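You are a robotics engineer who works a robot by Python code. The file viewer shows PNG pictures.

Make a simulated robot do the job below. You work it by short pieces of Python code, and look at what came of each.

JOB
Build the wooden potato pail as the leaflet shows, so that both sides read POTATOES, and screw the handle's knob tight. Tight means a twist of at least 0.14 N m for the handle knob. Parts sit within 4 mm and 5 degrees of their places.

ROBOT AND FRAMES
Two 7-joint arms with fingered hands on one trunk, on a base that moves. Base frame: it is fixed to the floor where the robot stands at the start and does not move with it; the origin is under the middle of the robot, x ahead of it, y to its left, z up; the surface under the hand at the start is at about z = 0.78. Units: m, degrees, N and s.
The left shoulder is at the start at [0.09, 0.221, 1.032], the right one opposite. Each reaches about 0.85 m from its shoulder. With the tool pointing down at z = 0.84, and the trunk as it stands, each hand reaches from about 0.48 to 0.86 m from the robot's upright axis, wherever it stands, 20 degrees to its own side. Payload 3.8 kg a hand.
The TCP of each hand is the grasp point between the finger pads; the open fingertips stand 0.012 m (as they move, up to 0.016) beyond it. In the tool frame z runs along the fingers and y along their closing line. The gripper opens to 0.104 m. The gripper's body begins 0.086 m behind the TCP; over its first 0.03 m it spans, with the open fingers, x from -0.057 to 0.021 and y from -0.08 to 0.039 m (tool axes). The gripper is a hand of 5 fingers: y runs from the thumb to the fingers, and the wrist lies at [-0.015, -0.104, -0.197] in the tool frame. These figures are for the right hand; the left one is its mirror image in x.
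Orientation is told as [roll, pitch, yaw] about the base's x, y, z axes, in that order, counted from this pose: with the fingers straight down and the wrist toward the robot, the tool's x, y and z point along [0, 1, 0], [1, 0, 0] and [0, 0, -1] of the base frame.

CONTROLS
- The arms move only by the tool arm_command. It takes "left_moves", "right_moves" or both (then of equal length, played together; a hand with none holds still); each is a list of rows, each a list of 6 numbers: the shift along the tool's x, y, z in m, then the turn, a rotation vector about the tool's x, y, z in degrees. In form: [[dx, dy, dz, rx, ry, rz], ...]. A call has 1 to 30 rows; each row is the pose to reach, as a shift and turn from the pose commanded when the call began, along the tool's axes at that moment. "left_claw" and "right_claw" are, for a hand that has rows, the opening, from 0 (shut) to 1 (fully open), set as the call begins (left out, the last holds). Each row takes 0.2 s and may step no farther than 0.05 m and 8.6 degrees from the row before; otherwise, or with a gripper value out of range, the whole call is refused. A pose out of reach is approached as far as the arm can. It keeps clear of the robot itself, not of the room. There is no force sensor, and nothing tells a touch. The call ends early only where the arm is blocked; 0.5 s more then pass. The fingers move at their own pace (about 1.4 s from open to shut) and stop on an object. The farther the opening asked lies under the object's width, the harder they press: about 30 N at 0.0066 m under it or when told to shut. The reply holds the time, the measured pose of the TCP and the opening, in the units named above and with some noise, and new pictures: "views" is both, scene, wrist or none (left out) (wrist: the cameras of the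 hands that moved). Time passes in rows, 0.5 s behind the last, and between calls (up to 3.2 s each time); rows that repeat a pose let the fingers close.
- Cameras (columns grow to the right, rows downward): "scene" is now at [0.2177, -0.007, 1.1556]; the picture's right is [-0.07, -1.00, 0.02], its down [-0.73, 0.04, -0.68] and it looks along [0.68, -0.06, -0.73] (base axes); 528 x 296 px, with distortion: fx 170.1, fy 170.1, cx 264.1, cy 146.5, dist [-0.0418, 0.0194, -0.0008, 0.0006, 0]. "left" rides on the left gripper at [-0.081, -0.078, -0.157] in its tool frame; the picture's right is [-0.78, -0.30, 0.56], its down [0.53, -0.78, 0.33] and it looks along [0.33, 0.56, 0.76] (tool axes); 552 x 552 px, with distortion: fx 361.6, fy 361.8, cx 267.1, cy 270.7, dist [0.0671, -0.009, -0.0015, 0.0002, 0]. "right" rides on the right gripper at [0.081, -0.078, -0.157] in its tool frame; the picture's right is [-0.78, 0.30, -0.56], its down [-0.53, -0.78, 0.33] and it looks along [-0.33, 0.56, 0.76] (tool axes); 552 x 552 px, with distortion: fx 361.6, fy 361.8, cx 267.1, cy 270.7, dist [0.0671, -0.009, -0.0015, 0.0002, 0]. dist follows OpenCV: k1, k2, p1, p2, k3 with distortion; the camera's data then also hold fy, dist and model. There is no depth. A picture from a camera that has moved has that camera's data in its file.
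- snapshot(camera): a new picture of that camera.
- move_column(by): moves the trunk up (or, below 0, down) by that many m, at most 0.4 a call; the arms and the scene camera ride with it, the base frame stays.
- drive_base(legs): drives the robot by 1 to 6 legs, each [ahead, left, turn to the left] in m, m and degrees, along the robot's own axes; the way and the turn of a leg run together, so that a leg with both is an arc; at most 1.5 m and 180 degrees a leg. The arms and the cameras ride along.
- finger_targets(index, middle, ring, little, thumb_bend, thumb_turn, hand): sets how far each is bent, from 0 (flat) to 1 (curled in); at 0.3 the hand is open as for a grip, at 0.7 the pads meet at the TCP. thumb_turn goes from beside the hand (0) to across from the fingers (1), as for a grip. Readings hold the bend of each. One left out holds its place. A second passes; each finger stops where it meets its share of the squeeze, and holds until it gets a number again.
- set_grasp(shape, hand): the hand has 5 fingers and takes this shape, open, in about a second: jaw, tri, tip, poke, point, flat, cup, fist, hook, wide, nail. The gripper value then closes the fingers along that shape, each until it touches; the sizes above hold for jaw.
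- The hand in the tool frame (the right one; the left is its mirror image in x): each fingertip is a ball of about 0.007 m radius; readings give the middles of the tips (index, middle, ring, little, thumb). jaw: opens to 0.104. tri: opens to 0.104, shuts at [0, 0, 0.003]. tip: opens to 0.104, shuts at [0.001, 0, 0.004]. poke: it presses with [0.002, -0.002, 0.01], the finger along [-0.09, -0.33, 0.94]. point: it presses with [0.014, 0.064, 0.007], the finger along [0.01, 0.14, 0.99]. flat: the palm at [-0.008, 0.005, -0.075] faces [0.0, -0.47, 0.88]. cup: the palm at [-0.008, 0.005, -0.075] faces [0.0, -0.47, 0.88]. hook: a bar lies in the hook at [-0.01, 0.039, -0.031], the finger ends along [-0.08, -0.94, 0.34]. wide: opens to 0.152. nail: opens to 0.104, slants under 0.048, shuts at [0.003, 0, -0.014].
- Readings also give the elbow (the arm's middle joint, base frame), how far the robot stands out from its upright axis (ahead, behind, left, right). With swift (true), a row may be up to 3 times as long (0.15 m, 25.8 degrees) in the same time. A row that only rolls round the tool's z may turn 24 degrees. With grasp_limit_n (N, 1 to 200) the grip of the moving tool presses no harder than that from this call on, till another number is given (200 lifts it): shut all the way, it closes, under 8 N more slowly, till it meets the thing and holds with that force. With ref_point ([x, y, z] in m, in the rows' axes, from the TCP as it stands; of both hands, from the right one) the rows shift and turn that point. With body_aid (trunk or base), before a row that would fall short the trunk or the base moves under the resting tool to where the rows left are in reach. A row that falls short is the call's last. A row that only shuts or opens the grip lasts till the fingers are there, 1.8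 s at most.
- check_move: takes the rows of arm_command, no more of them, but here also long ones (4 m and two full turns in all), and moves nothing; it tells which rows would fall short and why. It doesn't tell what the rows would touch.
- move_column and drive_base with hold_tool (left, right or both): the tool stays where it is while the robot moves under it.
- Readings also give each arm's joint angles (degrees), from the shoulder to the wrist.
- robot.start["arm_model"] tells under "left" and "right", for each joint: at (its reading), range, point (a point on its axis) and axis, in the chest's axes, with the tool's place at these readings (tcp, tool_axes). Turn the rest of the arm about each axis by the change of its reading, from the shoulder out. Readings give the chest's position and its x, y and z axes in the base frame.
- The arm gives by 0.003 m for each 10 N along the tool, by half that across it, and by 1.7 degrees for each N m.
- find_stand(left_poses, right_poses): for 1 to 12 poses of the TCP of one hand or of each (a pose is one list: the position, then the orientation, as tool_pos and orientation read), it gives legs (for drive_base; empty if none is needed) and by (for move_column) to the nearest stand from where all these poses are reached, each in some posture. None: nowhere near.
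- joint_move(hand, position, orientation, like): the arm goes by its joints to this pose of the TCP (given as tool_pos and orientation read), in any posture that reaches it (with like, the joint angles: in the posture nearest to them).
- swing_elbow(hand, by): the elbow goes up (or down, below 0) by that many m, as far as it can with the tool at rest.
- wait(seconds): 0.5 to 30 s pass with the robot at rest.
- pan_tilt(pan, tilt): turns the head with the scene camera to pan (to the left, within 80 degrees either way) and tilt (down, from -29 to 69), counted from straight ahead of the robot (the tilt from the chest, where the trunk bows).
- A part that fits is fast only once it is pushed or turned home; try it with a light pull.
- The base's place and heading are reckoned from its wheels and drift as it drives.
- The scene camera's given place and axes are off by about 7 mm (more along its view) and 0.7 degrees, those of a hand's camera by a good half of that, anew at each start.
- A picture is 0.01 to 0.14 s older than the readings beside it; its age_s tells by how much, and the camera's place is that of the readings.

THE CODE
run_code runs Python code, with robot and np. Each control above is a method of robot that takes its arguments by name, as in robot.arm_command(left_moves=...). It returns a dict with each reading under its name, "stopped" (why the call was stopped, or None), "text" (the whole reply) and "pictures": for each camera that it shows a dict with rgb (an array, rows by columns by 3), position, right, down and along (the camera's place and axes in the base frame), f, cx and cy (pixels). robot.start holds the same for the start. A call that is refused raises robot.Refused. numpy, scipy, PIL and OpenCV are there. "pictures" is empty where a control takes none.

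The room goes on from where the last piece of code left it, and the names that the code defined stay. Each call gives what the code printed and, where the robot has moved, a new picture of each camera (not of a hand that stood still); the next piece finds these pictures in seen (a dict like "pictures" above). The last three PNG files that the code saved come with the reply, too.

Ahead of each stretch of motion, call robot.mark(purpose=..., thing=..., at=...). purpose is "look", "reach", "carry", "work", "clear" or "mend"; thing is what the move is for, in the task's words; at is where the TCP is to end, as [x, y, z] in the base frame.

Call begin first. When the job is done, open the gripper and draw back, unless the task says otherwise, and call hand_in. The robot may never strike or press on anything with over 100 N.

Request:
begin()

```text
The code runs in /workdir/runs/start0.
t: 0.0
left_tool_pos: [0.442, 0.1773, 1.0973]
left_orientation: [0.0, 0.0, 0.0]
left_opening: 0.1036
left_shape: jaw
left_bend: [0.3, 0.3, 0.3, 0.3, 0.3, 0.97]
left_fingertips: [[-0.0057, 0.0582, 0.0024], [0.0116, 0.0588, 0.0041], [0.0279, 0.0595, -0.0002], [0.0432, 0.057, -0.019], [-0.0005, -0.0584, 0.0018]]
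left_joint angles: [115.2, 51.9, -47.5, 120.3, 84.4, -115.2, 60.8]
left_elbow: [0.2807, 0.439, 1.0802]
right_tool_pos: [0.4646, -0.1807, 1.0689]
right_orientation: [-0.1, 0.0, 0.1]
right_opening: 0.1037
right_shape: jaw
right_bend: [0.3, 0.3, 0.3, 0.3, 0.3, 0.97]
right_fingertips: [[0.0061, 0.0581, 0.003], [-0.0103, 0.059, 0.0042], [-0.0282, 0.0588, -0.0005], [-0.0435, 0.0571, -0.0184], [0.0004, -0.0589, 0.0022]]
right_joint angles: [104.7, 50.4, -42.1, 121.2, 76.7, -115.2, 57.7]
right_elbow: [0.2912, -0.4342, 1.0483]
trunk travel left (down, up): [-0.125, 0.331]
robot x, y, heading: [-0.0006, 0.0003, 0.2]
stands out: [0.54, 0.316, 0.515, 0.512]
chest position: [0.0521, 0.0002, 1.0441]
chest axes: [[0.9593, 0.0, -0.2825], [0.0, 1.0, 0.0], [0.2825, 0.0, 0.9593]]
head pan, tilt: [-4.1, 30.5]
at 0 s; pictures: scene, right, left
```

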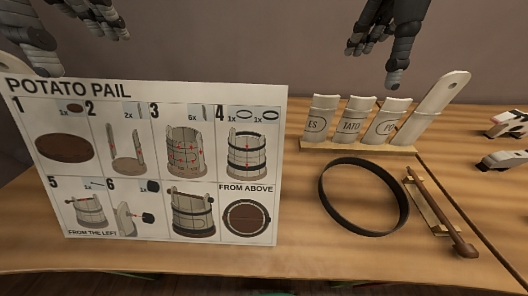

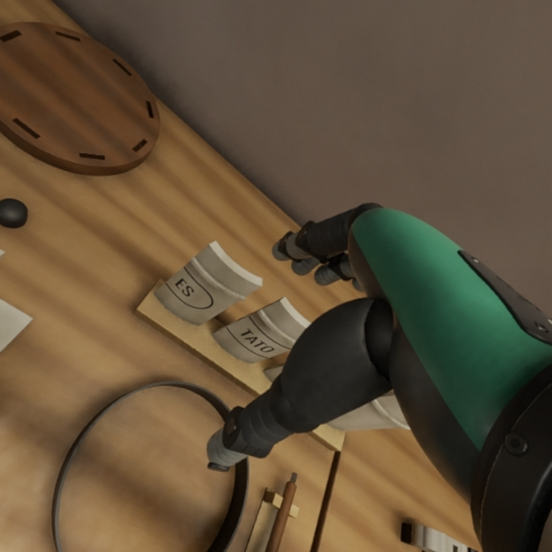

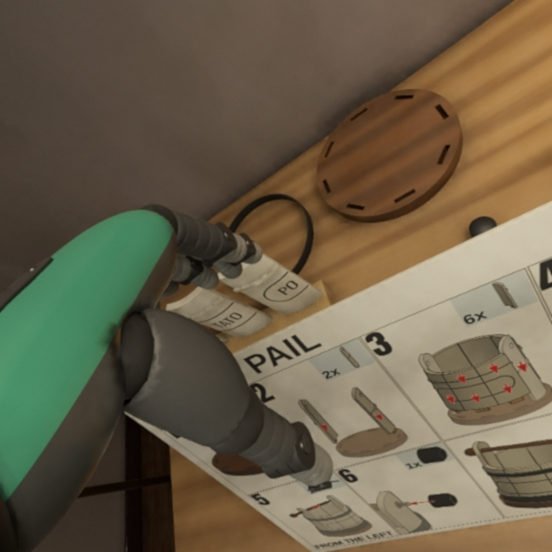

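```python
import numpy as np, cv2
from PIL import Image
print(robot.start.keys())
print(robot.start['text'])
P=robot.start['pictures']
for k,v in P.items():
    print(k,{a:(b if a!='rgb' else b.shape) for a,b in v.items()})
def up(img,box=None,s=3,name='a.png'):
    if box is not None:
        x0,y0,x1,y1=box; img=img[y0:y1,x0:x1]
    im=cv2.resize(img,None,fx=s,fy=s,interpolation=cv2.INTER_CUBIC)
    Image.fromarray(im).save(name)
up(P['scene']['rgb'],(0,60,300,260),5,'a.png')
up(P['scene']['rgb'],(280,50,528,280),5,'b.png')
up(P['left']['rgb'],(130,200,552,552),3,'c.png')
print(robot.start['arm_model'])
```

```text
dict_keys(['stopped', 'text', 't', 'left_tool_pos', 'left_orientation', 'left_opening', 'left_shape', 'left_bend', 'left_fingertips', 'left_joint angles', 'left_elbow', 'right_tool_pos', 'right_orientation', 'right_opening', 'right_shape', 'right_bend', 'right_fingertips', 'right_joint angles', 'right_elbow', 'trunk travel left (down, up)', 'robot x, y, heading', 'stands out', 'chest position', 'chest axes', 'head pan, tilt', 'pictures', 'arm_model'])
t: 0.0
left_tool_pos: [0.442, 0.1773, 1.0973]
left_orientation: [0.0, 0.0, 0.0]
left_opening: 0.1036
left_shape: jaw
left_bend: [0.3, 0.3, 0.3, 0.3, 0.3, 0.97]
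left_fingertips: [[-0.0057, 0.0582, 0.0024], [0.0116, 0.0588, 0.0041], [0.0279, 0.0595, -0.0002], [0.0432, 0.057, -0.019], [-0.0005, -0.0584, 0.0018]]
left_joint angles: [115.2, 51.9, -47.5, 120.3, 84.4, -115.2, 60.8]
left_elbow: [0.2807, 0.439, 1.0802]
right_tool_pos: [0.4646, -0.1807, 1.0689]
right_orientation: [-0.1, 0.0, 0.1]
right_opening: 0.1037
right_shape: jaw
right_bend: [0.3, 0.3, 0.3, 0.3, 0.3, 0.97]
right_fingertips: [[0.0061, 0.0581, 0.003], [-0.0103, 0.059, 0.0042], [-0.0282, 0.0588, -0.0005], [-0.0435, 0.0571, -0.0184], [0.0004, -0.0589, 0.0022]]
right_joint angles: [104.7, 50.4, -42.1, 121.2, 76.7, -115.2, 57.7]
right_elbow: [0.2912, -0.4342, 1.0483]
trunk travel left (down, up): [-0.125, 0.331]
robot x, y, heading: [-0.0006, 0.0003, 0.2]
stands out: [0.54, 0.316, 0.515, 0.512]
chest position: [0.0521, 0.0002, 1.0441]
chest axes: [[0.9593, 0.0, -0.2825], [0.0, 1.0, 0.0], [0.2825, 0.0, 0.9593]]
head pan, tilt: [-4.1, 30.5]
scene {'position': array([ 0.2177, -0.007 ,  1.1556]), 'right': array([-0.0686, -0.9974,  0.0202]), 'down': array([-0.7293,  0.0363, -0.6833]), 'along': array([ 0.6808, -0.0616, -0.7299]), 'f': 170.1, 'cx': 264.1, 'cy': 146.5, 'fy': 170.1, 'dist': array([-0.0418,  0.0194, -0.0008,  0.0006,  0.    ]), 'model': 'radial', 'age_s': 0.024, 'rgb': (296, 528, 3)}
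right {'position': array([ 0.3859, -0.0995,  1.2247]), 'right': array([ 0.297 , -0.7754,  0.5573]), 'down': array([-0.7765, -0.5358, -0.3317]), 'along': array([ 0.5558, -0.3342, -0.7612]), 'f': 361.6, 'cx': 267.1, 'cy': 270.7, 'fy': 361.8, 'dist': array([ 0.0671, -0.009 , -0.0015,  0.0002,  0.    ]), 'model': 'radial', 'age_s': 0.056, 'rgb': (552, 552, 3)}
left {'position': array([0.3639, 0.0942, 1.2547]), 'right': array([-0.2964, -0.7761, -0.5567]), 'down': array([-0.7769,  0.5349, -0.332 ]), 'along': array([ 0.5554,  0.3341, -0.7615]), 'f': 361.6, 'cx': 267.1, 'cy': 270.7, 'fy': 361.8, 'dist': array([ 0.0671, -0.009 , -0.0015,  0.0002,  0.    ]), 'model': 'radial', 'age_s': 0.038, 'rgb': (552, 552, 3)}
{'left': {'at': [115.25, 51.91, -47.5, 120.31, 84.39, -115.17, 60.77], 'range': [[-66.0, 170.0], [-23.0, 147.0], [-147.0, 147.0], [2.0, 144.0], [-164.0, 164.0], [-115.0, 115.0], [-172.0, 172.0]], 'point': [[0.0396, 0.1521, 0.0002], [0.0396, 0.2211, 0.0002], [0.0885, 0.29, 0.0233], [0.2095, 0.4375, 0.1025], [0.2192, 0.3679, 0.1859], [0.2019, 0.1917, 0.3216], [0.246, 0.1917, 0.2888]], 'axis': [[0.0, -1.0, 0.0], [-0.4268, 0.0, 0.9043], [-0.5579, -0.787, -0.2633], [0.7955, -0.4168, -0.4398], [0.0775, 0.7899, -0.6084], [-0.5203, -0.4885, -0.7005], [-0.8027, -0.0003, 0.5964]], 'slides': [False, False, False, False, False, False, False], 'tcp': [0.3577, 0.1768, 0.1618], 'tool_axes': [[-0.0003, 1.0, 0.0], [0.9594, 0.0003, 0.2821], [0.2821, 0.0001, -0.9594]]}, 'right': {'at': [104.72, 50.44, -42.11, 121.19, 76.73, -115.17, 57.66], 'range': [[-66.0, 170.0], [-23.0, 147.0], [-147.0, 147.0], [2.0, 144.0], [-164.0, 164.0], [-115.0, 115.0], [-172.0, 172.0]], 'point': [[0.0396, -0.1521, 0.0002], [0.0396, -0.2211, 0.0002], [0.0936, -0.2887, 0.0144], [0.2287, -0.4336, 0.0726], [0.2435, -0.3663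, 0.1571], [0.2317, -0.1958, 0.3004], [0.2759, -0.1958, 0.2676]], 'axis': [[0.0, -1.0, 0.0], [0.2545, 0.0, -0.9671], [0.6159, -0.771, 0.1621], [-0.7238, -0.4724, 0.503], [-0.0528, 0.7646, 0.6423], [0.5036, -0.535, 0.6783], [0.8029, 0.0, -0.5961]], 'slides': [False, False, False, False, False, False, False], 'tcp': [0.3876, -0.1808, 0.1407], 'tool_axes': [[0.0, 1.0, 0.0], [0.9593, -0.0001, 0.2825], [0.2825, 0.0, -0.9593]]}}
at 0 s; pictures: a.png, b.png, c.png
```

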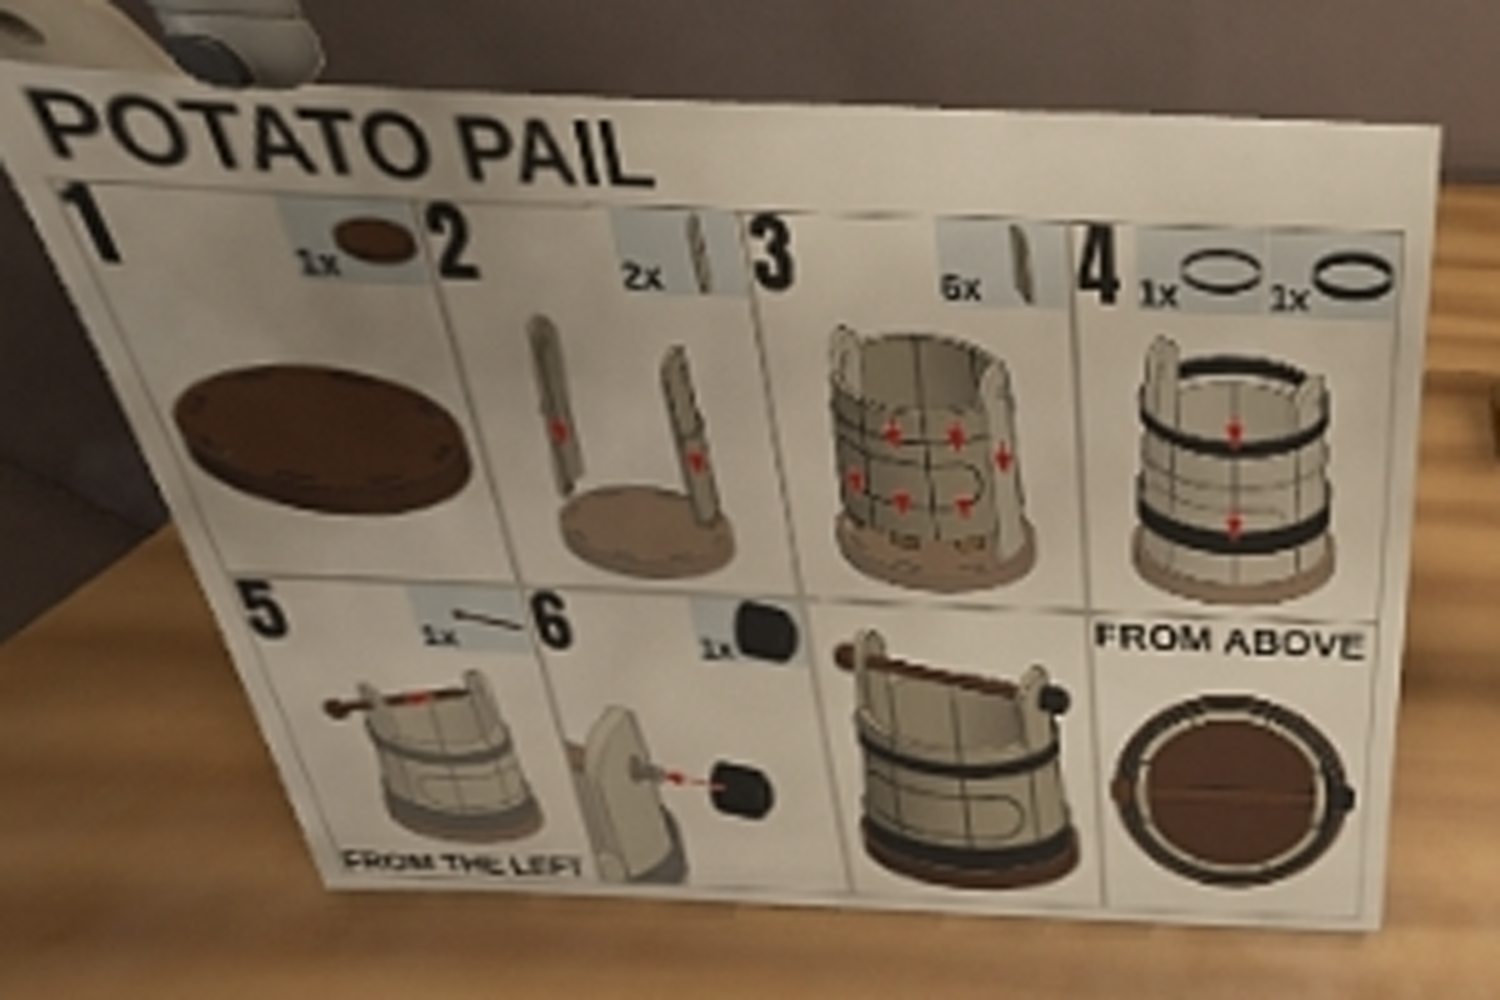

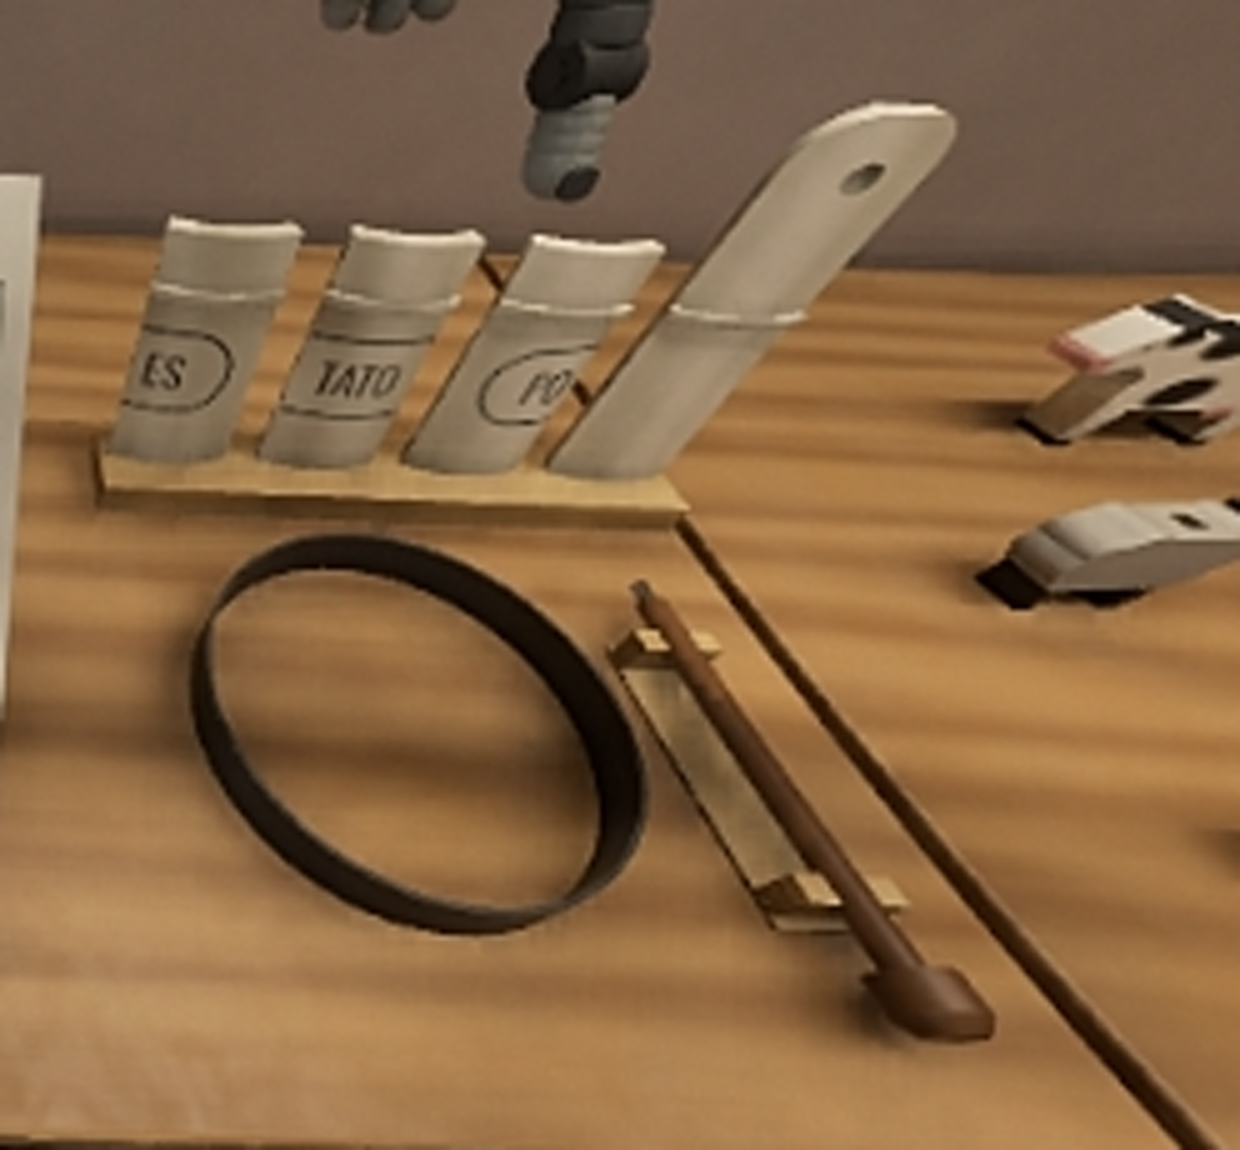

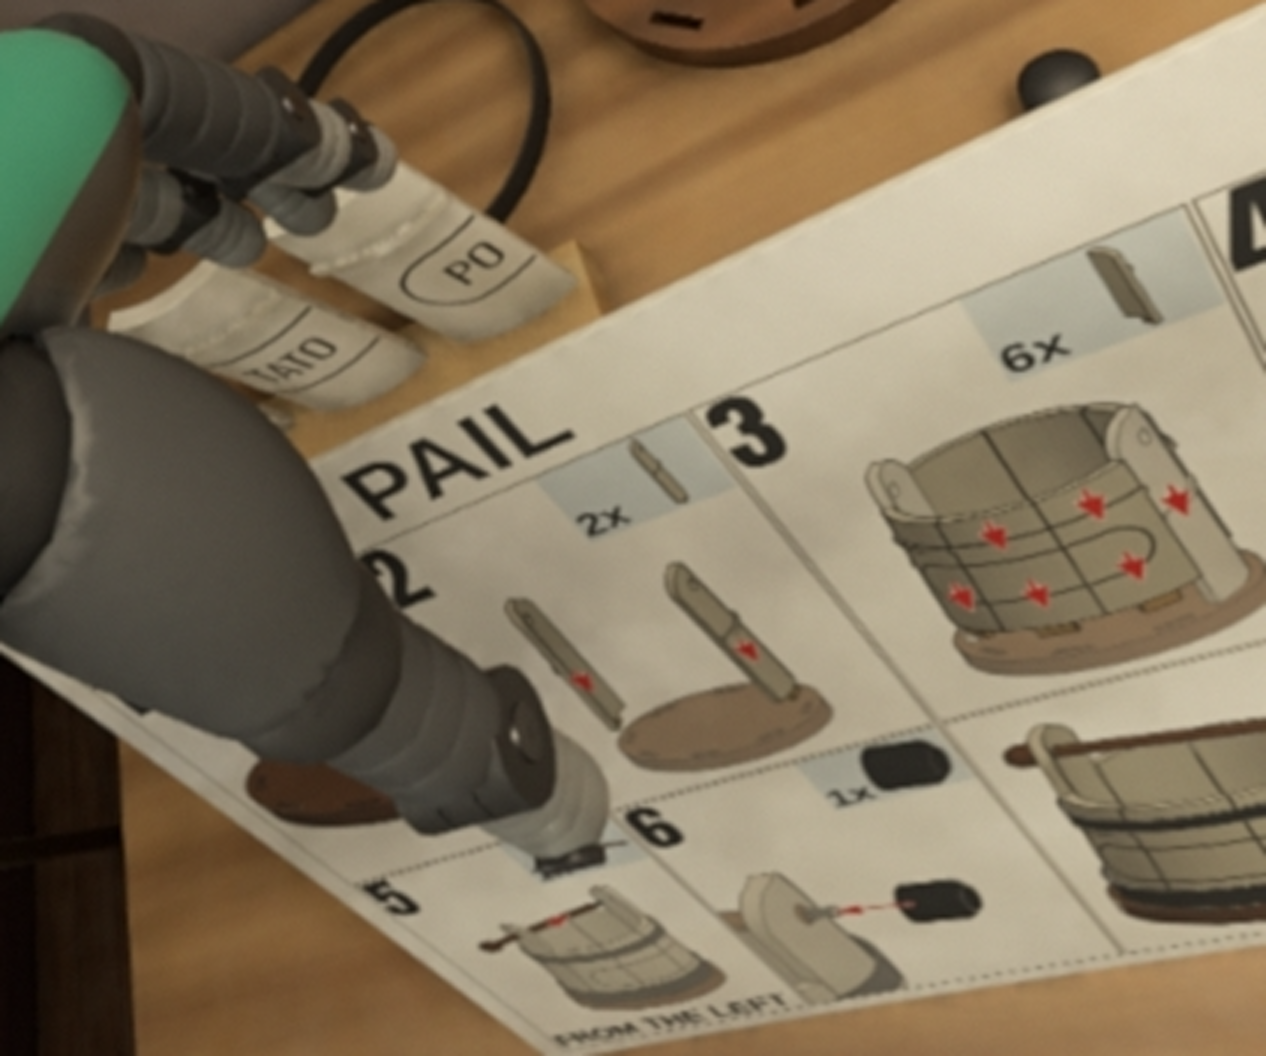

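```python
import numpy as np, cv2, pickle
from scipy.spatial.transform import Rotation as Rot
from scipy.optimize import least_squares
np.set_printoptions(precision=4,suppress=True,linewidth=150)
def Kmat(c): return np.array([[c['f'],0,c['cx']],[0,c['fy'],c['cy']],[0,0,1.]])
def Rcam(c):
    M=np.array([c['right'],c['down'],c['along']]).T
    u,s,vt=np.linalg.svd(M); return u@vt
def ray(c,uv):
    uv=np.array(uv,float).reshape(-1,1,2)
    n=cv2.undistortPointsIter(uv,Kmat(c),np.array(c['dist'],float),None,None,(3,50,1e-9)).reshape(-1,2)
    d=np.c_[n,np.ones(len(n))]@Rcam(c).T
    return d/np.linalg.norm(d,axis=1,keepdims=True)
def onz(c,uv,z):
    d=ray(c,uv); p=np.array(c['position'])
    t=(z-p[2])/d[:,2]
    return (p+d*t[:,None]).squeeze()
def proj(c,X):
    X=np.array(X,float).reshape(-1,3)
    Y=(X-np.array(c['position']))@Rcam(c)
    uv,_=cv2.projectPoints(Y,np.zeros(3),np.zeros(3),Kmat(c),np.array(c['dist'],float))
    return uv.reshape(-1,2).squeeze()
def tri(obs):
    A=np.zeros((3,3));b=np.zeros(3)
    for c,uv in obs:
        d=ray(c,uv)[0];M=np.eye(3)-np.outer(d,d);A+=M;b+=M@np.array(c['position'])
    X=np.linalg.solve(A,b)
    return X,[np.round(proj(c,X)-np.array(uv),1) for c,uv in obs]
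S0,R0,L0=P['scene'],P['right'],P['left']
print('leaflet bottom',onz(S0,[(65,238),(276,246)],0.78))
print('rack',onz(S0,[(300,150),(417,153)],0.79))
print('hoop',onz(S0,[(319,185),(410,208),(345,160),(375,237)],0.79))
print('rod',onz(S0,[(408,167),(470,255)],0.81))
print('table front',onz(S0,[(0,268),(260,277),(500,290)],0.78))
print('table back',onz(S0,[(300,97),(520,106)],0.78))
print('disc L',onz(L0,[(390,153)],0.80),'disc R',onz(R0,[(70,95)],0.80))
print('knob',tri([(L0,(483,227)),(R0,(12,212))]))
print('leaflet corner',tri([(S0,(288,85)),(R0,(3,251))]))
print('hoop2',onz(L0,[(270,197),(311,235),(232,225)],0.79))
print('ES top',tri([(S0,(314,94)),(R0,(216,242))]),tri([(S0,(340,96)),(R0,(262,280))]))
up(R0['rgb'],(0,0,300,300),4,'a.png')
up(L0['rgb'],(200,60,520,330),4,'b.png')
up(R0['rgb'],(0,270,400,552),3,'c.png')
```

```text
leaflet bottom [[ 0.3383  0.3746  0.78  ]
 [ 0.2983 -0.0436  0.78  ]]
rack [[ 0.5396 -0.1413  0.79  ]
 [ 0.5093 -0.4896  0.79  ]]
hoop [[ 0.4225 -0.1639  0.79  ]
 [ 0.3505 -0.3562  0.79  ]
 [ 0.4957 -0.2603  0.79  ]
 [ 0.2979 -0.244   0.79  ]]
rod [[ 0.4482 -0.4049  0.81  ]
 [ 0.2559 -0.3855  0.81  ]]
table front [[ 0.3018  0.4395  0.78  ]
 [ 0.2508 -0.0095  0.78  ]
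 [ 0.2125 -0.4175  0.78  ]]
table back [[ 0.8456 -0.2095  0.78  ]
 [ 0.7394 -1.0915  0.78  ]]
disc L [0.7448 0.0418 0.8   ] disc R [0.7464 0.0548 0.8   ]
knob (array([0.576 , 0.0131, 0.7867]), [array([-0.2, -0.2]), array([-0.2,  0.2])])
leaflet corner (array([ 0.4492, -0.0599,  1.0374]), [array([-0.2, -0.1]), array([0.6, 0.8])])
hoop2 [[0.8367 0.2401 0.79  ]
 [0.7117 0.2036 0.79  ]
 [0.84   0.3328 0.79  ]]
ES top (array([ 0.5865, -0.1614,  0.9422]), [array([0.6, 0.2]), array([-0.9, -1.5])]) (array([ 0.5796, -0.2234,  0.9407]), [array([-0.4, -0.1]), array([0.5, 0.8])])
at 0 s; pictures: a.png, b.png, c.png
```

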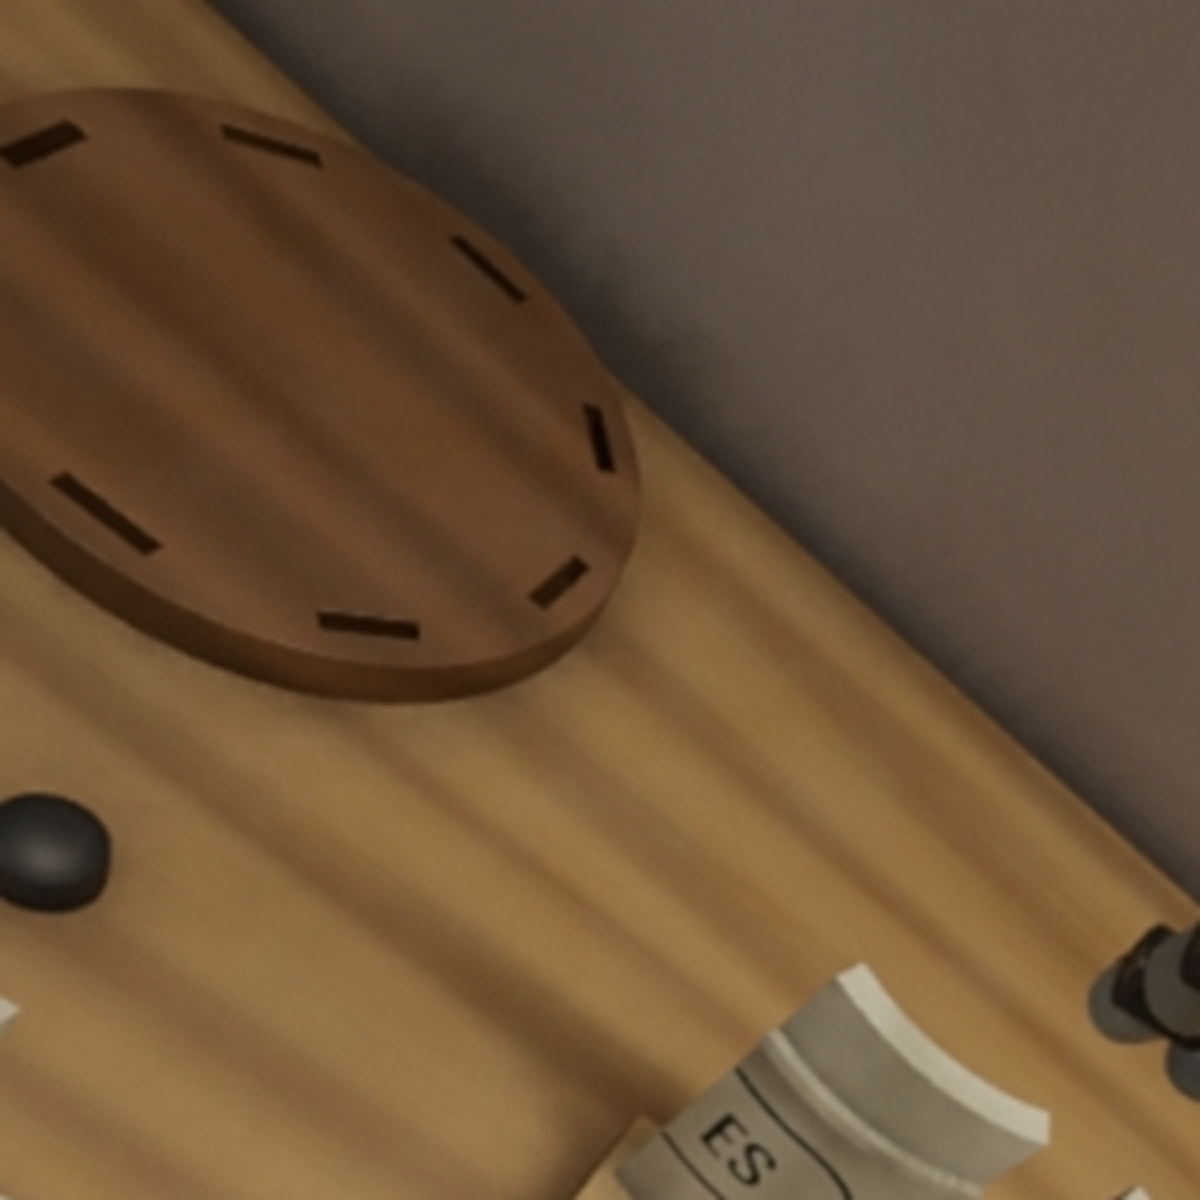

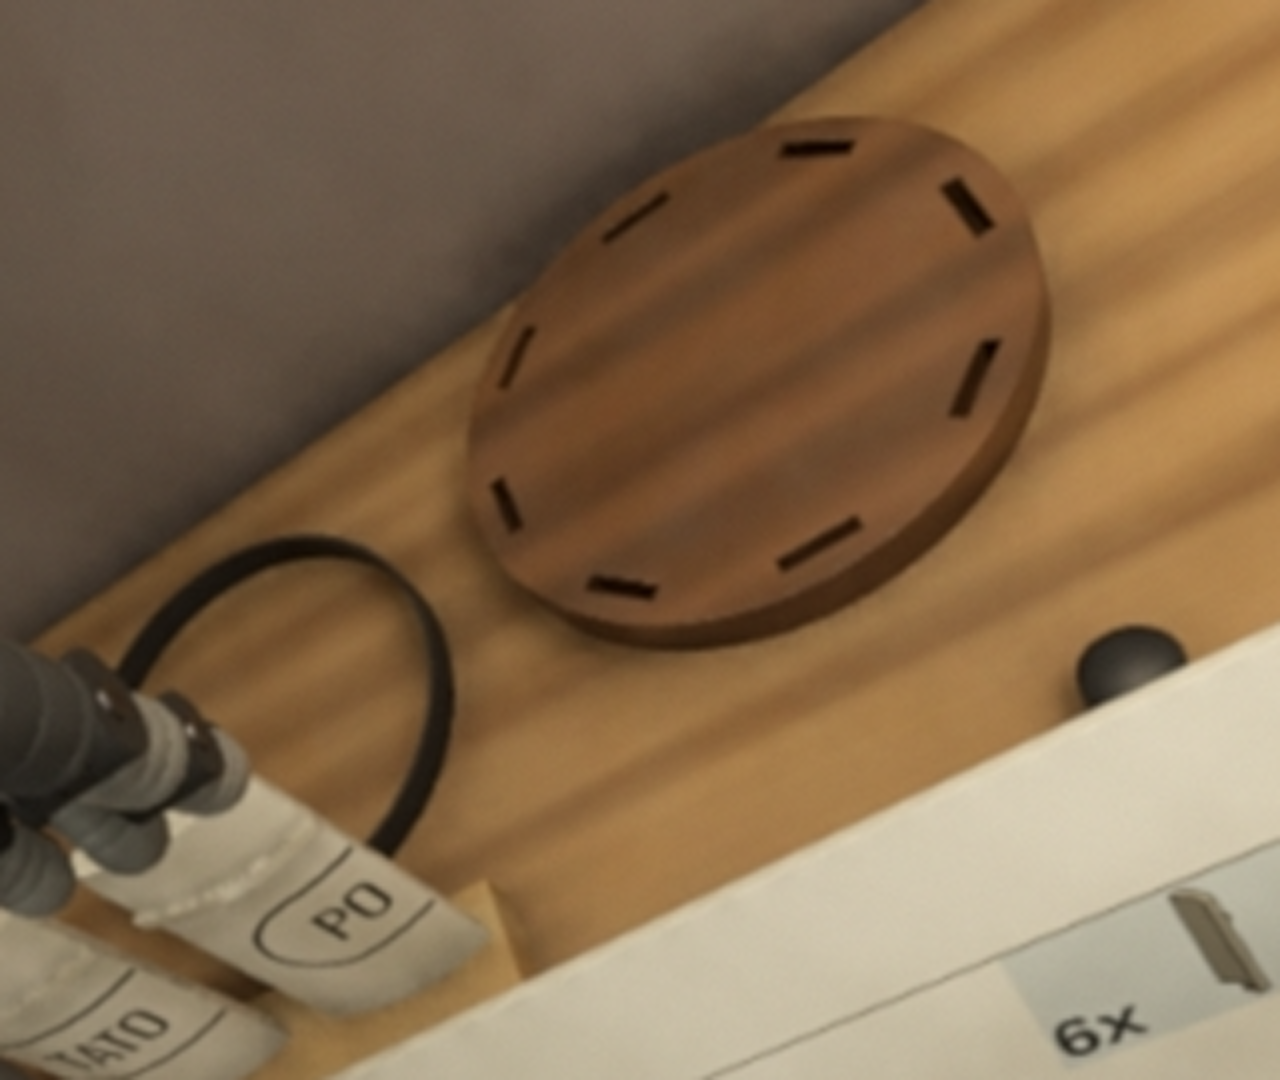

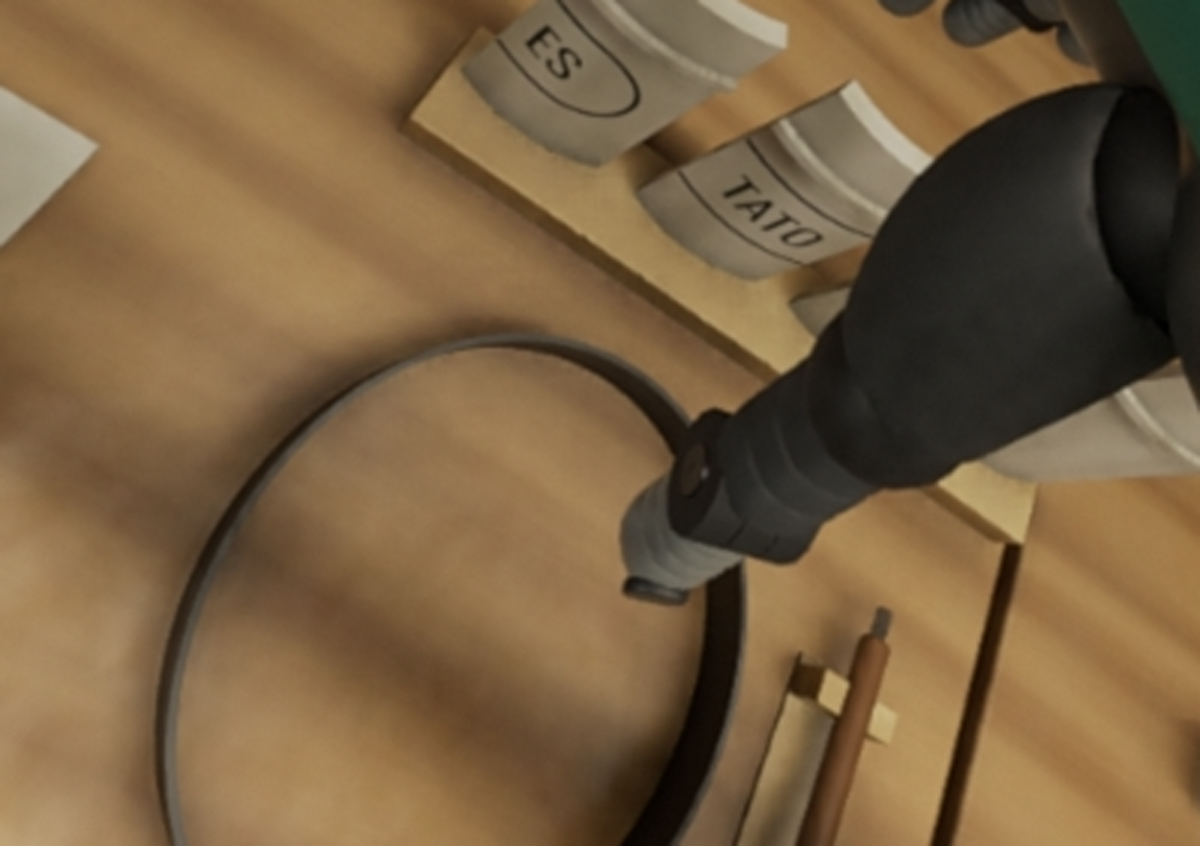

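```python
# slot centres in both hand cameras
Lz=np.array([(817,149),(967,206),(975,378),(819,544),(622,587),(507,505),(517,357),(635,218)])/4+[200,60]-0.375
Rz={1:(558,583),2:(368,626),3:(105,514),5:(43,144),6:(271,146),7:(488,269),0:(599,438)}
for k,v in Rz.items():
    print(k,tri([(L0,Lz[k]),(R0,np.array(v)/4-0.375)]))
def topview(c,z,x0,x1,y0,y1,res=0.0005):
    xs=np.arange(x1,x0,-res);ys=np.arange(y1,y0,-res)
    X,Y=np.meshgrid(xs,ys,indexing='ij')
    Pw=np.stack([X,Y,np.full_like(X,z)],-1).reshape(-1,3)
    Yc=(Pw-np.array(c['position']))@Rcam(c)
    x=Yc[:,0]/Yc[:,2];y=Yc[:,1]/Yc[:,2];k1,k2,p1,p2,k3=c['dist'];r2=x*x+y*y
    f=1+k1*r2+k2*r2*r2
    u=c['f']*(x*f+2*p1*x*y+p2*(r2+2*x*x))+c['cx'];v=c['fy']*(y*f+p1*(r2+2*y*y)+2*p2*x*y)+c['cy']
    u[(Yc[:,2]<0.01)|(r2>4)]=-10
    return cv2.remap(c['rgb'],u.reshape(X.shape).astype(np.float32),v.reshape(X.shape).astype(np.float32),cv2.INTER_CUBIC)
a=topview(L0,0.79,0.6,0.92,-0.11,0.21);b=topview(R0,0.79,0.6,0.92,-0.11,0.21)
Image.fromarray(np.hstack([a,b])).save('a.png')
```

```text
1 (array([ 0.7496, -0.0397,  0.7995]), [array([0.6, 0.9]), array([ 0.6, -0.9])])
2 (array([ 0.6894, -0.0069,  0.7979]), [array([0.2, 0.3]), array([ 0.2, -0.4])])
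3 (array([0.6718, 0.0604, 0.7938]), [array([0.1, 0.1]), array([ 0.1, -0.1])])
5 (array([0.7774, 0.1442, 0.7879]), [array([0.3, 0.4]), array([ 0.3, -0.5])])
6 (array([0.8366, 0.1095, 0.7916]), [array([0.5, 0.8]), array([ 0.6, -1. ])])
7 (array([0.8552, 0.0422, 0.7936]), [array([0.5, 0.9]), array([ 0.6, -1. ])])
0 (array([ 0.8184, -0.0199,  0.7976]), [array([0.4, 0.7]), array([ 0.5, -0.7])])
at 0 s; pictures: a.png
```

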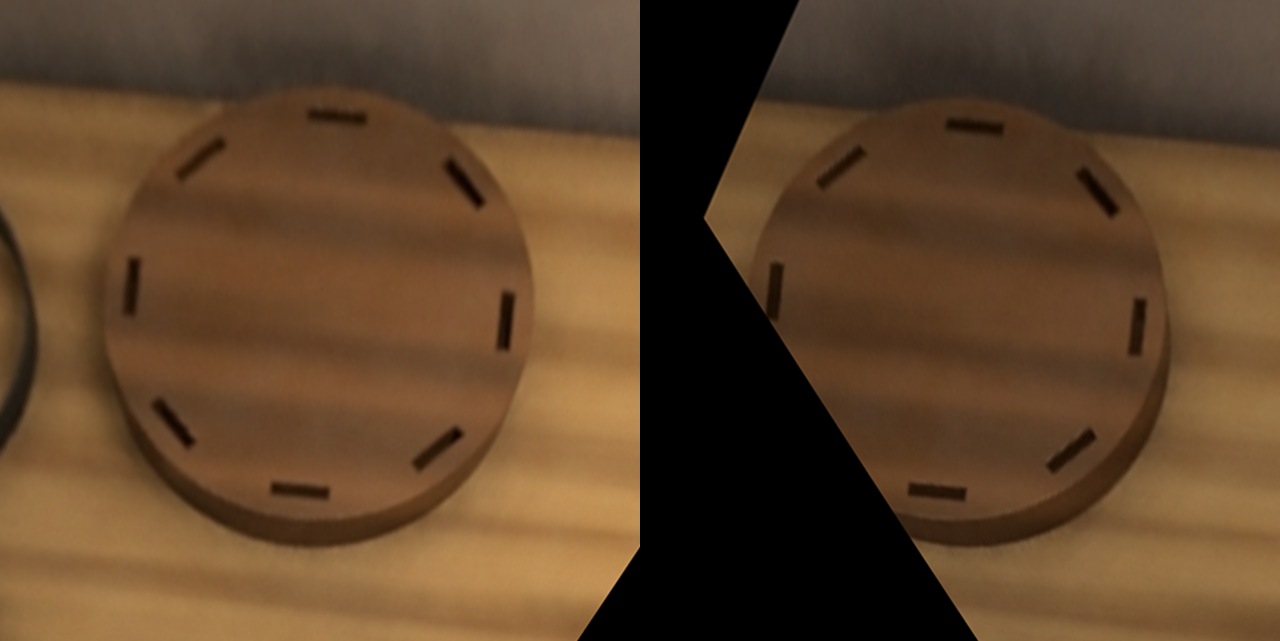

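```python
robot.mark(purpose="look",thing="the pail's parts behind the leaflet",at=[0.44,0.18,1.32])
r=robot.move_column(by=0.22)
print(r['text'])
r=robot.pan_tilt(pan=8,tilt=48)
print(r['text'])
S1=r['pictures']['scene']
R1=robot.snapshot(camera='right')['pictures']['right'];L1=robot.snapshot(camera='left')['pictures']['left']
up(S1['rgb'],None,3,'a.png')
```

```text
t: 3.2
left_tool_pos: [0.4423, 0.1777, 1.3152]
left_orientation: [0.1, 0.2, -0.1]
left_opening: 0.1036
left_shape: jaw
left_bend: [0.3, 0.3, 0.3, 0.3, 0.3, 0.97]
left_fingertips: [[-0.0057, 0.0582, 0.0024], [0.0116, 0.0588, 0.0041], [0.0279, 0.0595, -0.0002], [0.0432, 0.057, -0.019], [-0.0005, -0.0584, 0.0018]]
left_joint angles: [89.4, 43.6, -42.2, 111.2, 68.7, -115.2, 50.9]
left_elbow: [0.2469, 0.4093, 1.2811]
right_tool_pos: [0.4656, -0.181, 1.2866]
right_orientation: [0.0, 0.4, 0.0]
right_opening: 0.1037
right_shape: jaw
right_bend: [0.3, 0.3, 0.3, 0.3, 0.3, 0.97]
right_fingertips: [[0.0061, 0.0581, 0.003], [-0.0103, 0.059, 0.0042], [-0.0282, 0.0588, -0.0005], [-0.0435, 0.0571, -0.0184], [0.0004, -0.0589, 0.0022]]
right_joint angles: [81.4, 41.7, -38.2, 110.8, 61.6, -114.2, 47.0]
right_elbow: [0.2517, -0.4026, 1.2516]
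trunk travel left (down, up): [-0.345, 0.111]
robot x, y, heading: [-0.0005, 0.0003, 0.2]
stands out: [0.541, 0.316, 0.487, 0.481]
chest position: [-0.0194, 0.0003, 1.2728]
chest axes: [[0.9993, 0.0, -0.0362], [0.0, 1.0, 0.0], [0.0362, 0.0, 0.9993]]
head pan, tilt: [-4.1, 30.5]
t: 4.4
left_tool_pos: [0.4413, 0.1768, 1.3153]
left_orientation: [0.1, 0.1, -0.1]
left_opening: 0.1036
left_shape: jaw
left_bend: [0.3, 0.3, 0.3, 0.3, 0.3, 0.97]
left_fingertips: [[-0.0057, 0.0582, 0.0024], [0.0116, 0.0588, 0.0041], [0.0279, 0.0595, -0.0002], [0.0432, 0.057, -0.019], [-0.0005, -0.0584, 0.0018]]
left_joint angles: [89.6, 43.6, -42.2, 111.1, 68.8, -115.2, 50.9]
left_elbow: [0.2469, 0.4093, 1.2811]
right_tool_pos: [0.4631, -0.1809, 1.2883]
right_orientation: [0.0, 0.4, 0.0]
right_opening: 0.1037
right_shape: jaw
right_bend: [0.3, 0.3, 0.3, 0.3, 0.3, 0.97]
right_fingertips: [[0.0061, 0.0581, 0.003], [-0.0103, 0.059, 0.0042], [-0.0282, 0.0588, -0.0005], [-0.0435, 0.0571, -0.0184], [0.0004, -0.0589, 0.0022]]
right_joint angles: [81.5, 41.6, -38.2, 110.8, 61.7, -114.3, 47.0]
right_elbow: [0.2508, -0.4026, 1.2515]
trunk travel left (down, up): [-0.345, 0.111]
robot x, y, heading: [-0.0006, 0.0003, 0.2]
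stands out: [0.54, 0.316, 0.487, 0.481]
chest position: [-0.0195, 0.0008, 1.2734]
chest axes: [[0.9994, 0.0, -0.0355], [0.0, 1.0, 0.0], [0.0355, 0.0, 0.9994]]
head pan, tilt: [7.9, 47.9]
at 4 s; pictures: scene, right, left, a.png
```

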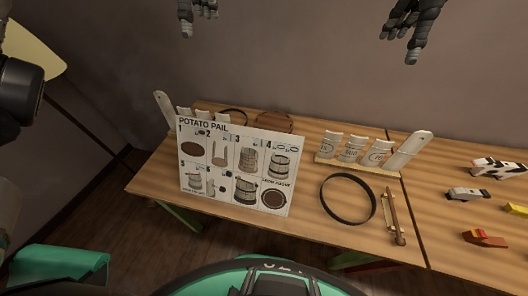

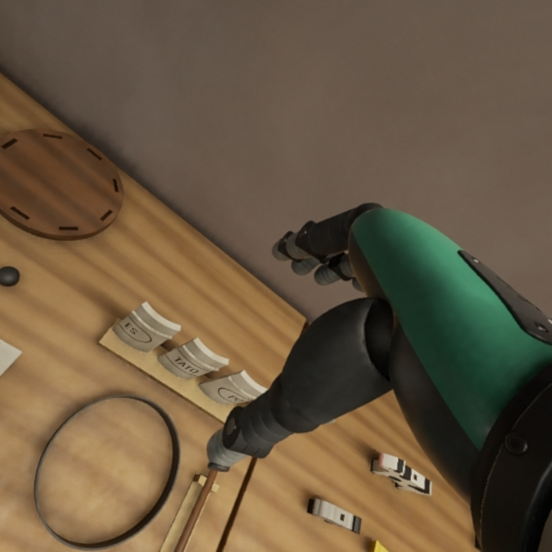

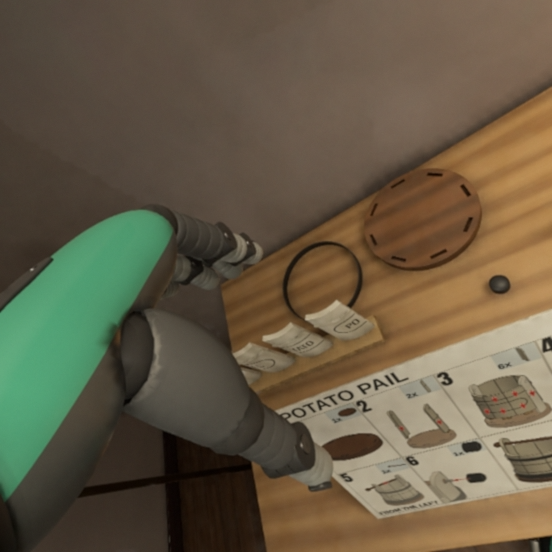

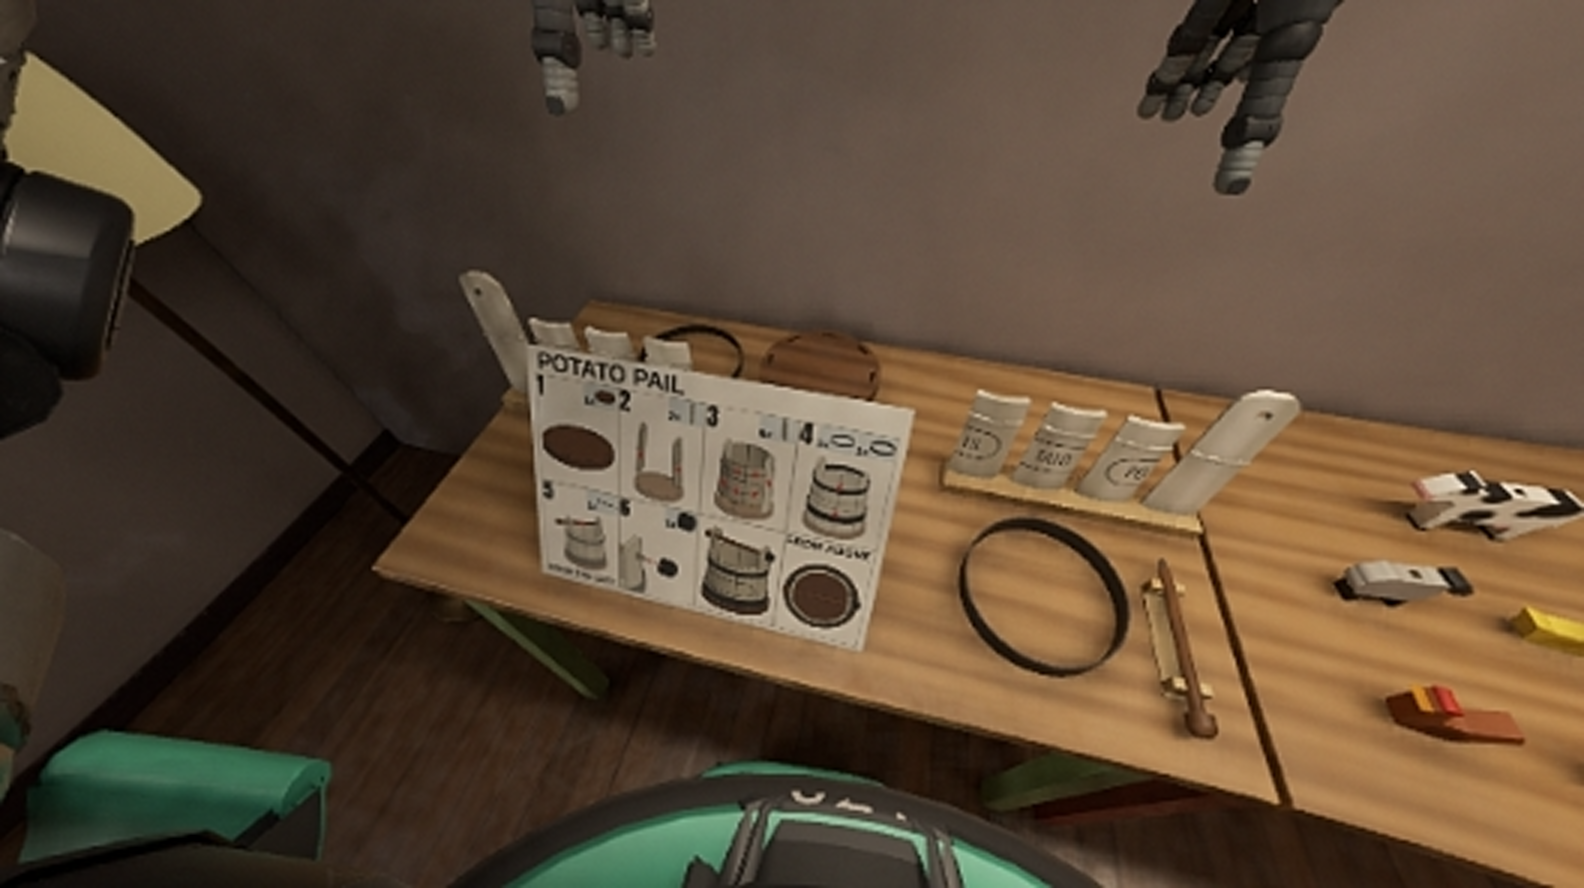

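```python
for c in (S1,R1,L1): print(c['position'],c['right'],c['down'],c['along'])
a=topview(S1,0.775,0.1,1.0,-0.7,0.8,0.001)
Image.fromarray(a).save('a.png')
up(L1['rgb'],(220,150,552,400),4,'b.png')
up(R1['rgb'],(0,250,330,552),4,'c.png')
print('leaflet TL',tri([(S0,(-2,77)),(S1,(176,115))]))
print('leaflet TR',tri([(S0,(288,85)),(S1,(304.5,136))]))
print('leaflet BL',tri([(S0,(65,237.5)),(S1,(180.5,190.5)),(L1,(378,518))]))
print('leaflet BR',tri([(S0,(276,246)),(S1,(287,216.5))]))
print('knob',tri([(L1,(499.5,284.5)),(R1,(8,276)),(R0,(12,213))]))
print('table corners',onz(S1,[(125,190),(197,101),(428,268),(386,130)],0.775))
```

```text
[0.0984 0.0116 1.3952] [ 0.1382 -0.9904 -0.0049] [-0.7585 -0.1026 -0.6435] [ 0.6369  0.0926 -0.7654]
[ 0.3875 -0.0995  1.4439] [ 0.2976 -0.7754  0.5569] [-0.777  -0.5356 -0.3306] [ 0.5547 -0.3344 -0.7619]
[0.3626 0.0959 1.4728] [-0.2975 -0.7764 -0.5555] [-0.7773  0.5348 -0.3312] [ 0.5544  0.3333 -0.7626]
leaflet TL (array([0.4981, 0.3703, 1.0299]), [array([ 0.9, -0.8]), array([-0.3,  0.4])])
leaflet TR (array([ 0.4509, -0.0582,  1.0368]), [array([-1.7, -0.3]), array([0.8, 0.3])])
leaflet BL (array([0.3352, 0.3683, 0.7919]), [array([-3.1,  0.4]), array([1. , 0.7]), array([-1.3, -1.5])])
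leaflet BR (array([ 0.2908, -0.0381,  0.8134]), [array([-1.2,  0.3]), array([ 0.7, -0. ])])
knob (array([0.576 , 0.0135, 0.7823]), [array([-1.8, -2.7]), array([-2. ,  2.1]), array([-0.8,  0.8])])
table corners [[ 0.3134  0.6081  0.775 ]
 [ 0.9251  0.5525  0.775 ]
 [ 0.2081 -0.4658  0.775 ]
 [ 0.8118 -0.5316  0.775 ]]
at 4 s; pictures: a.png, b.png, c.png
```

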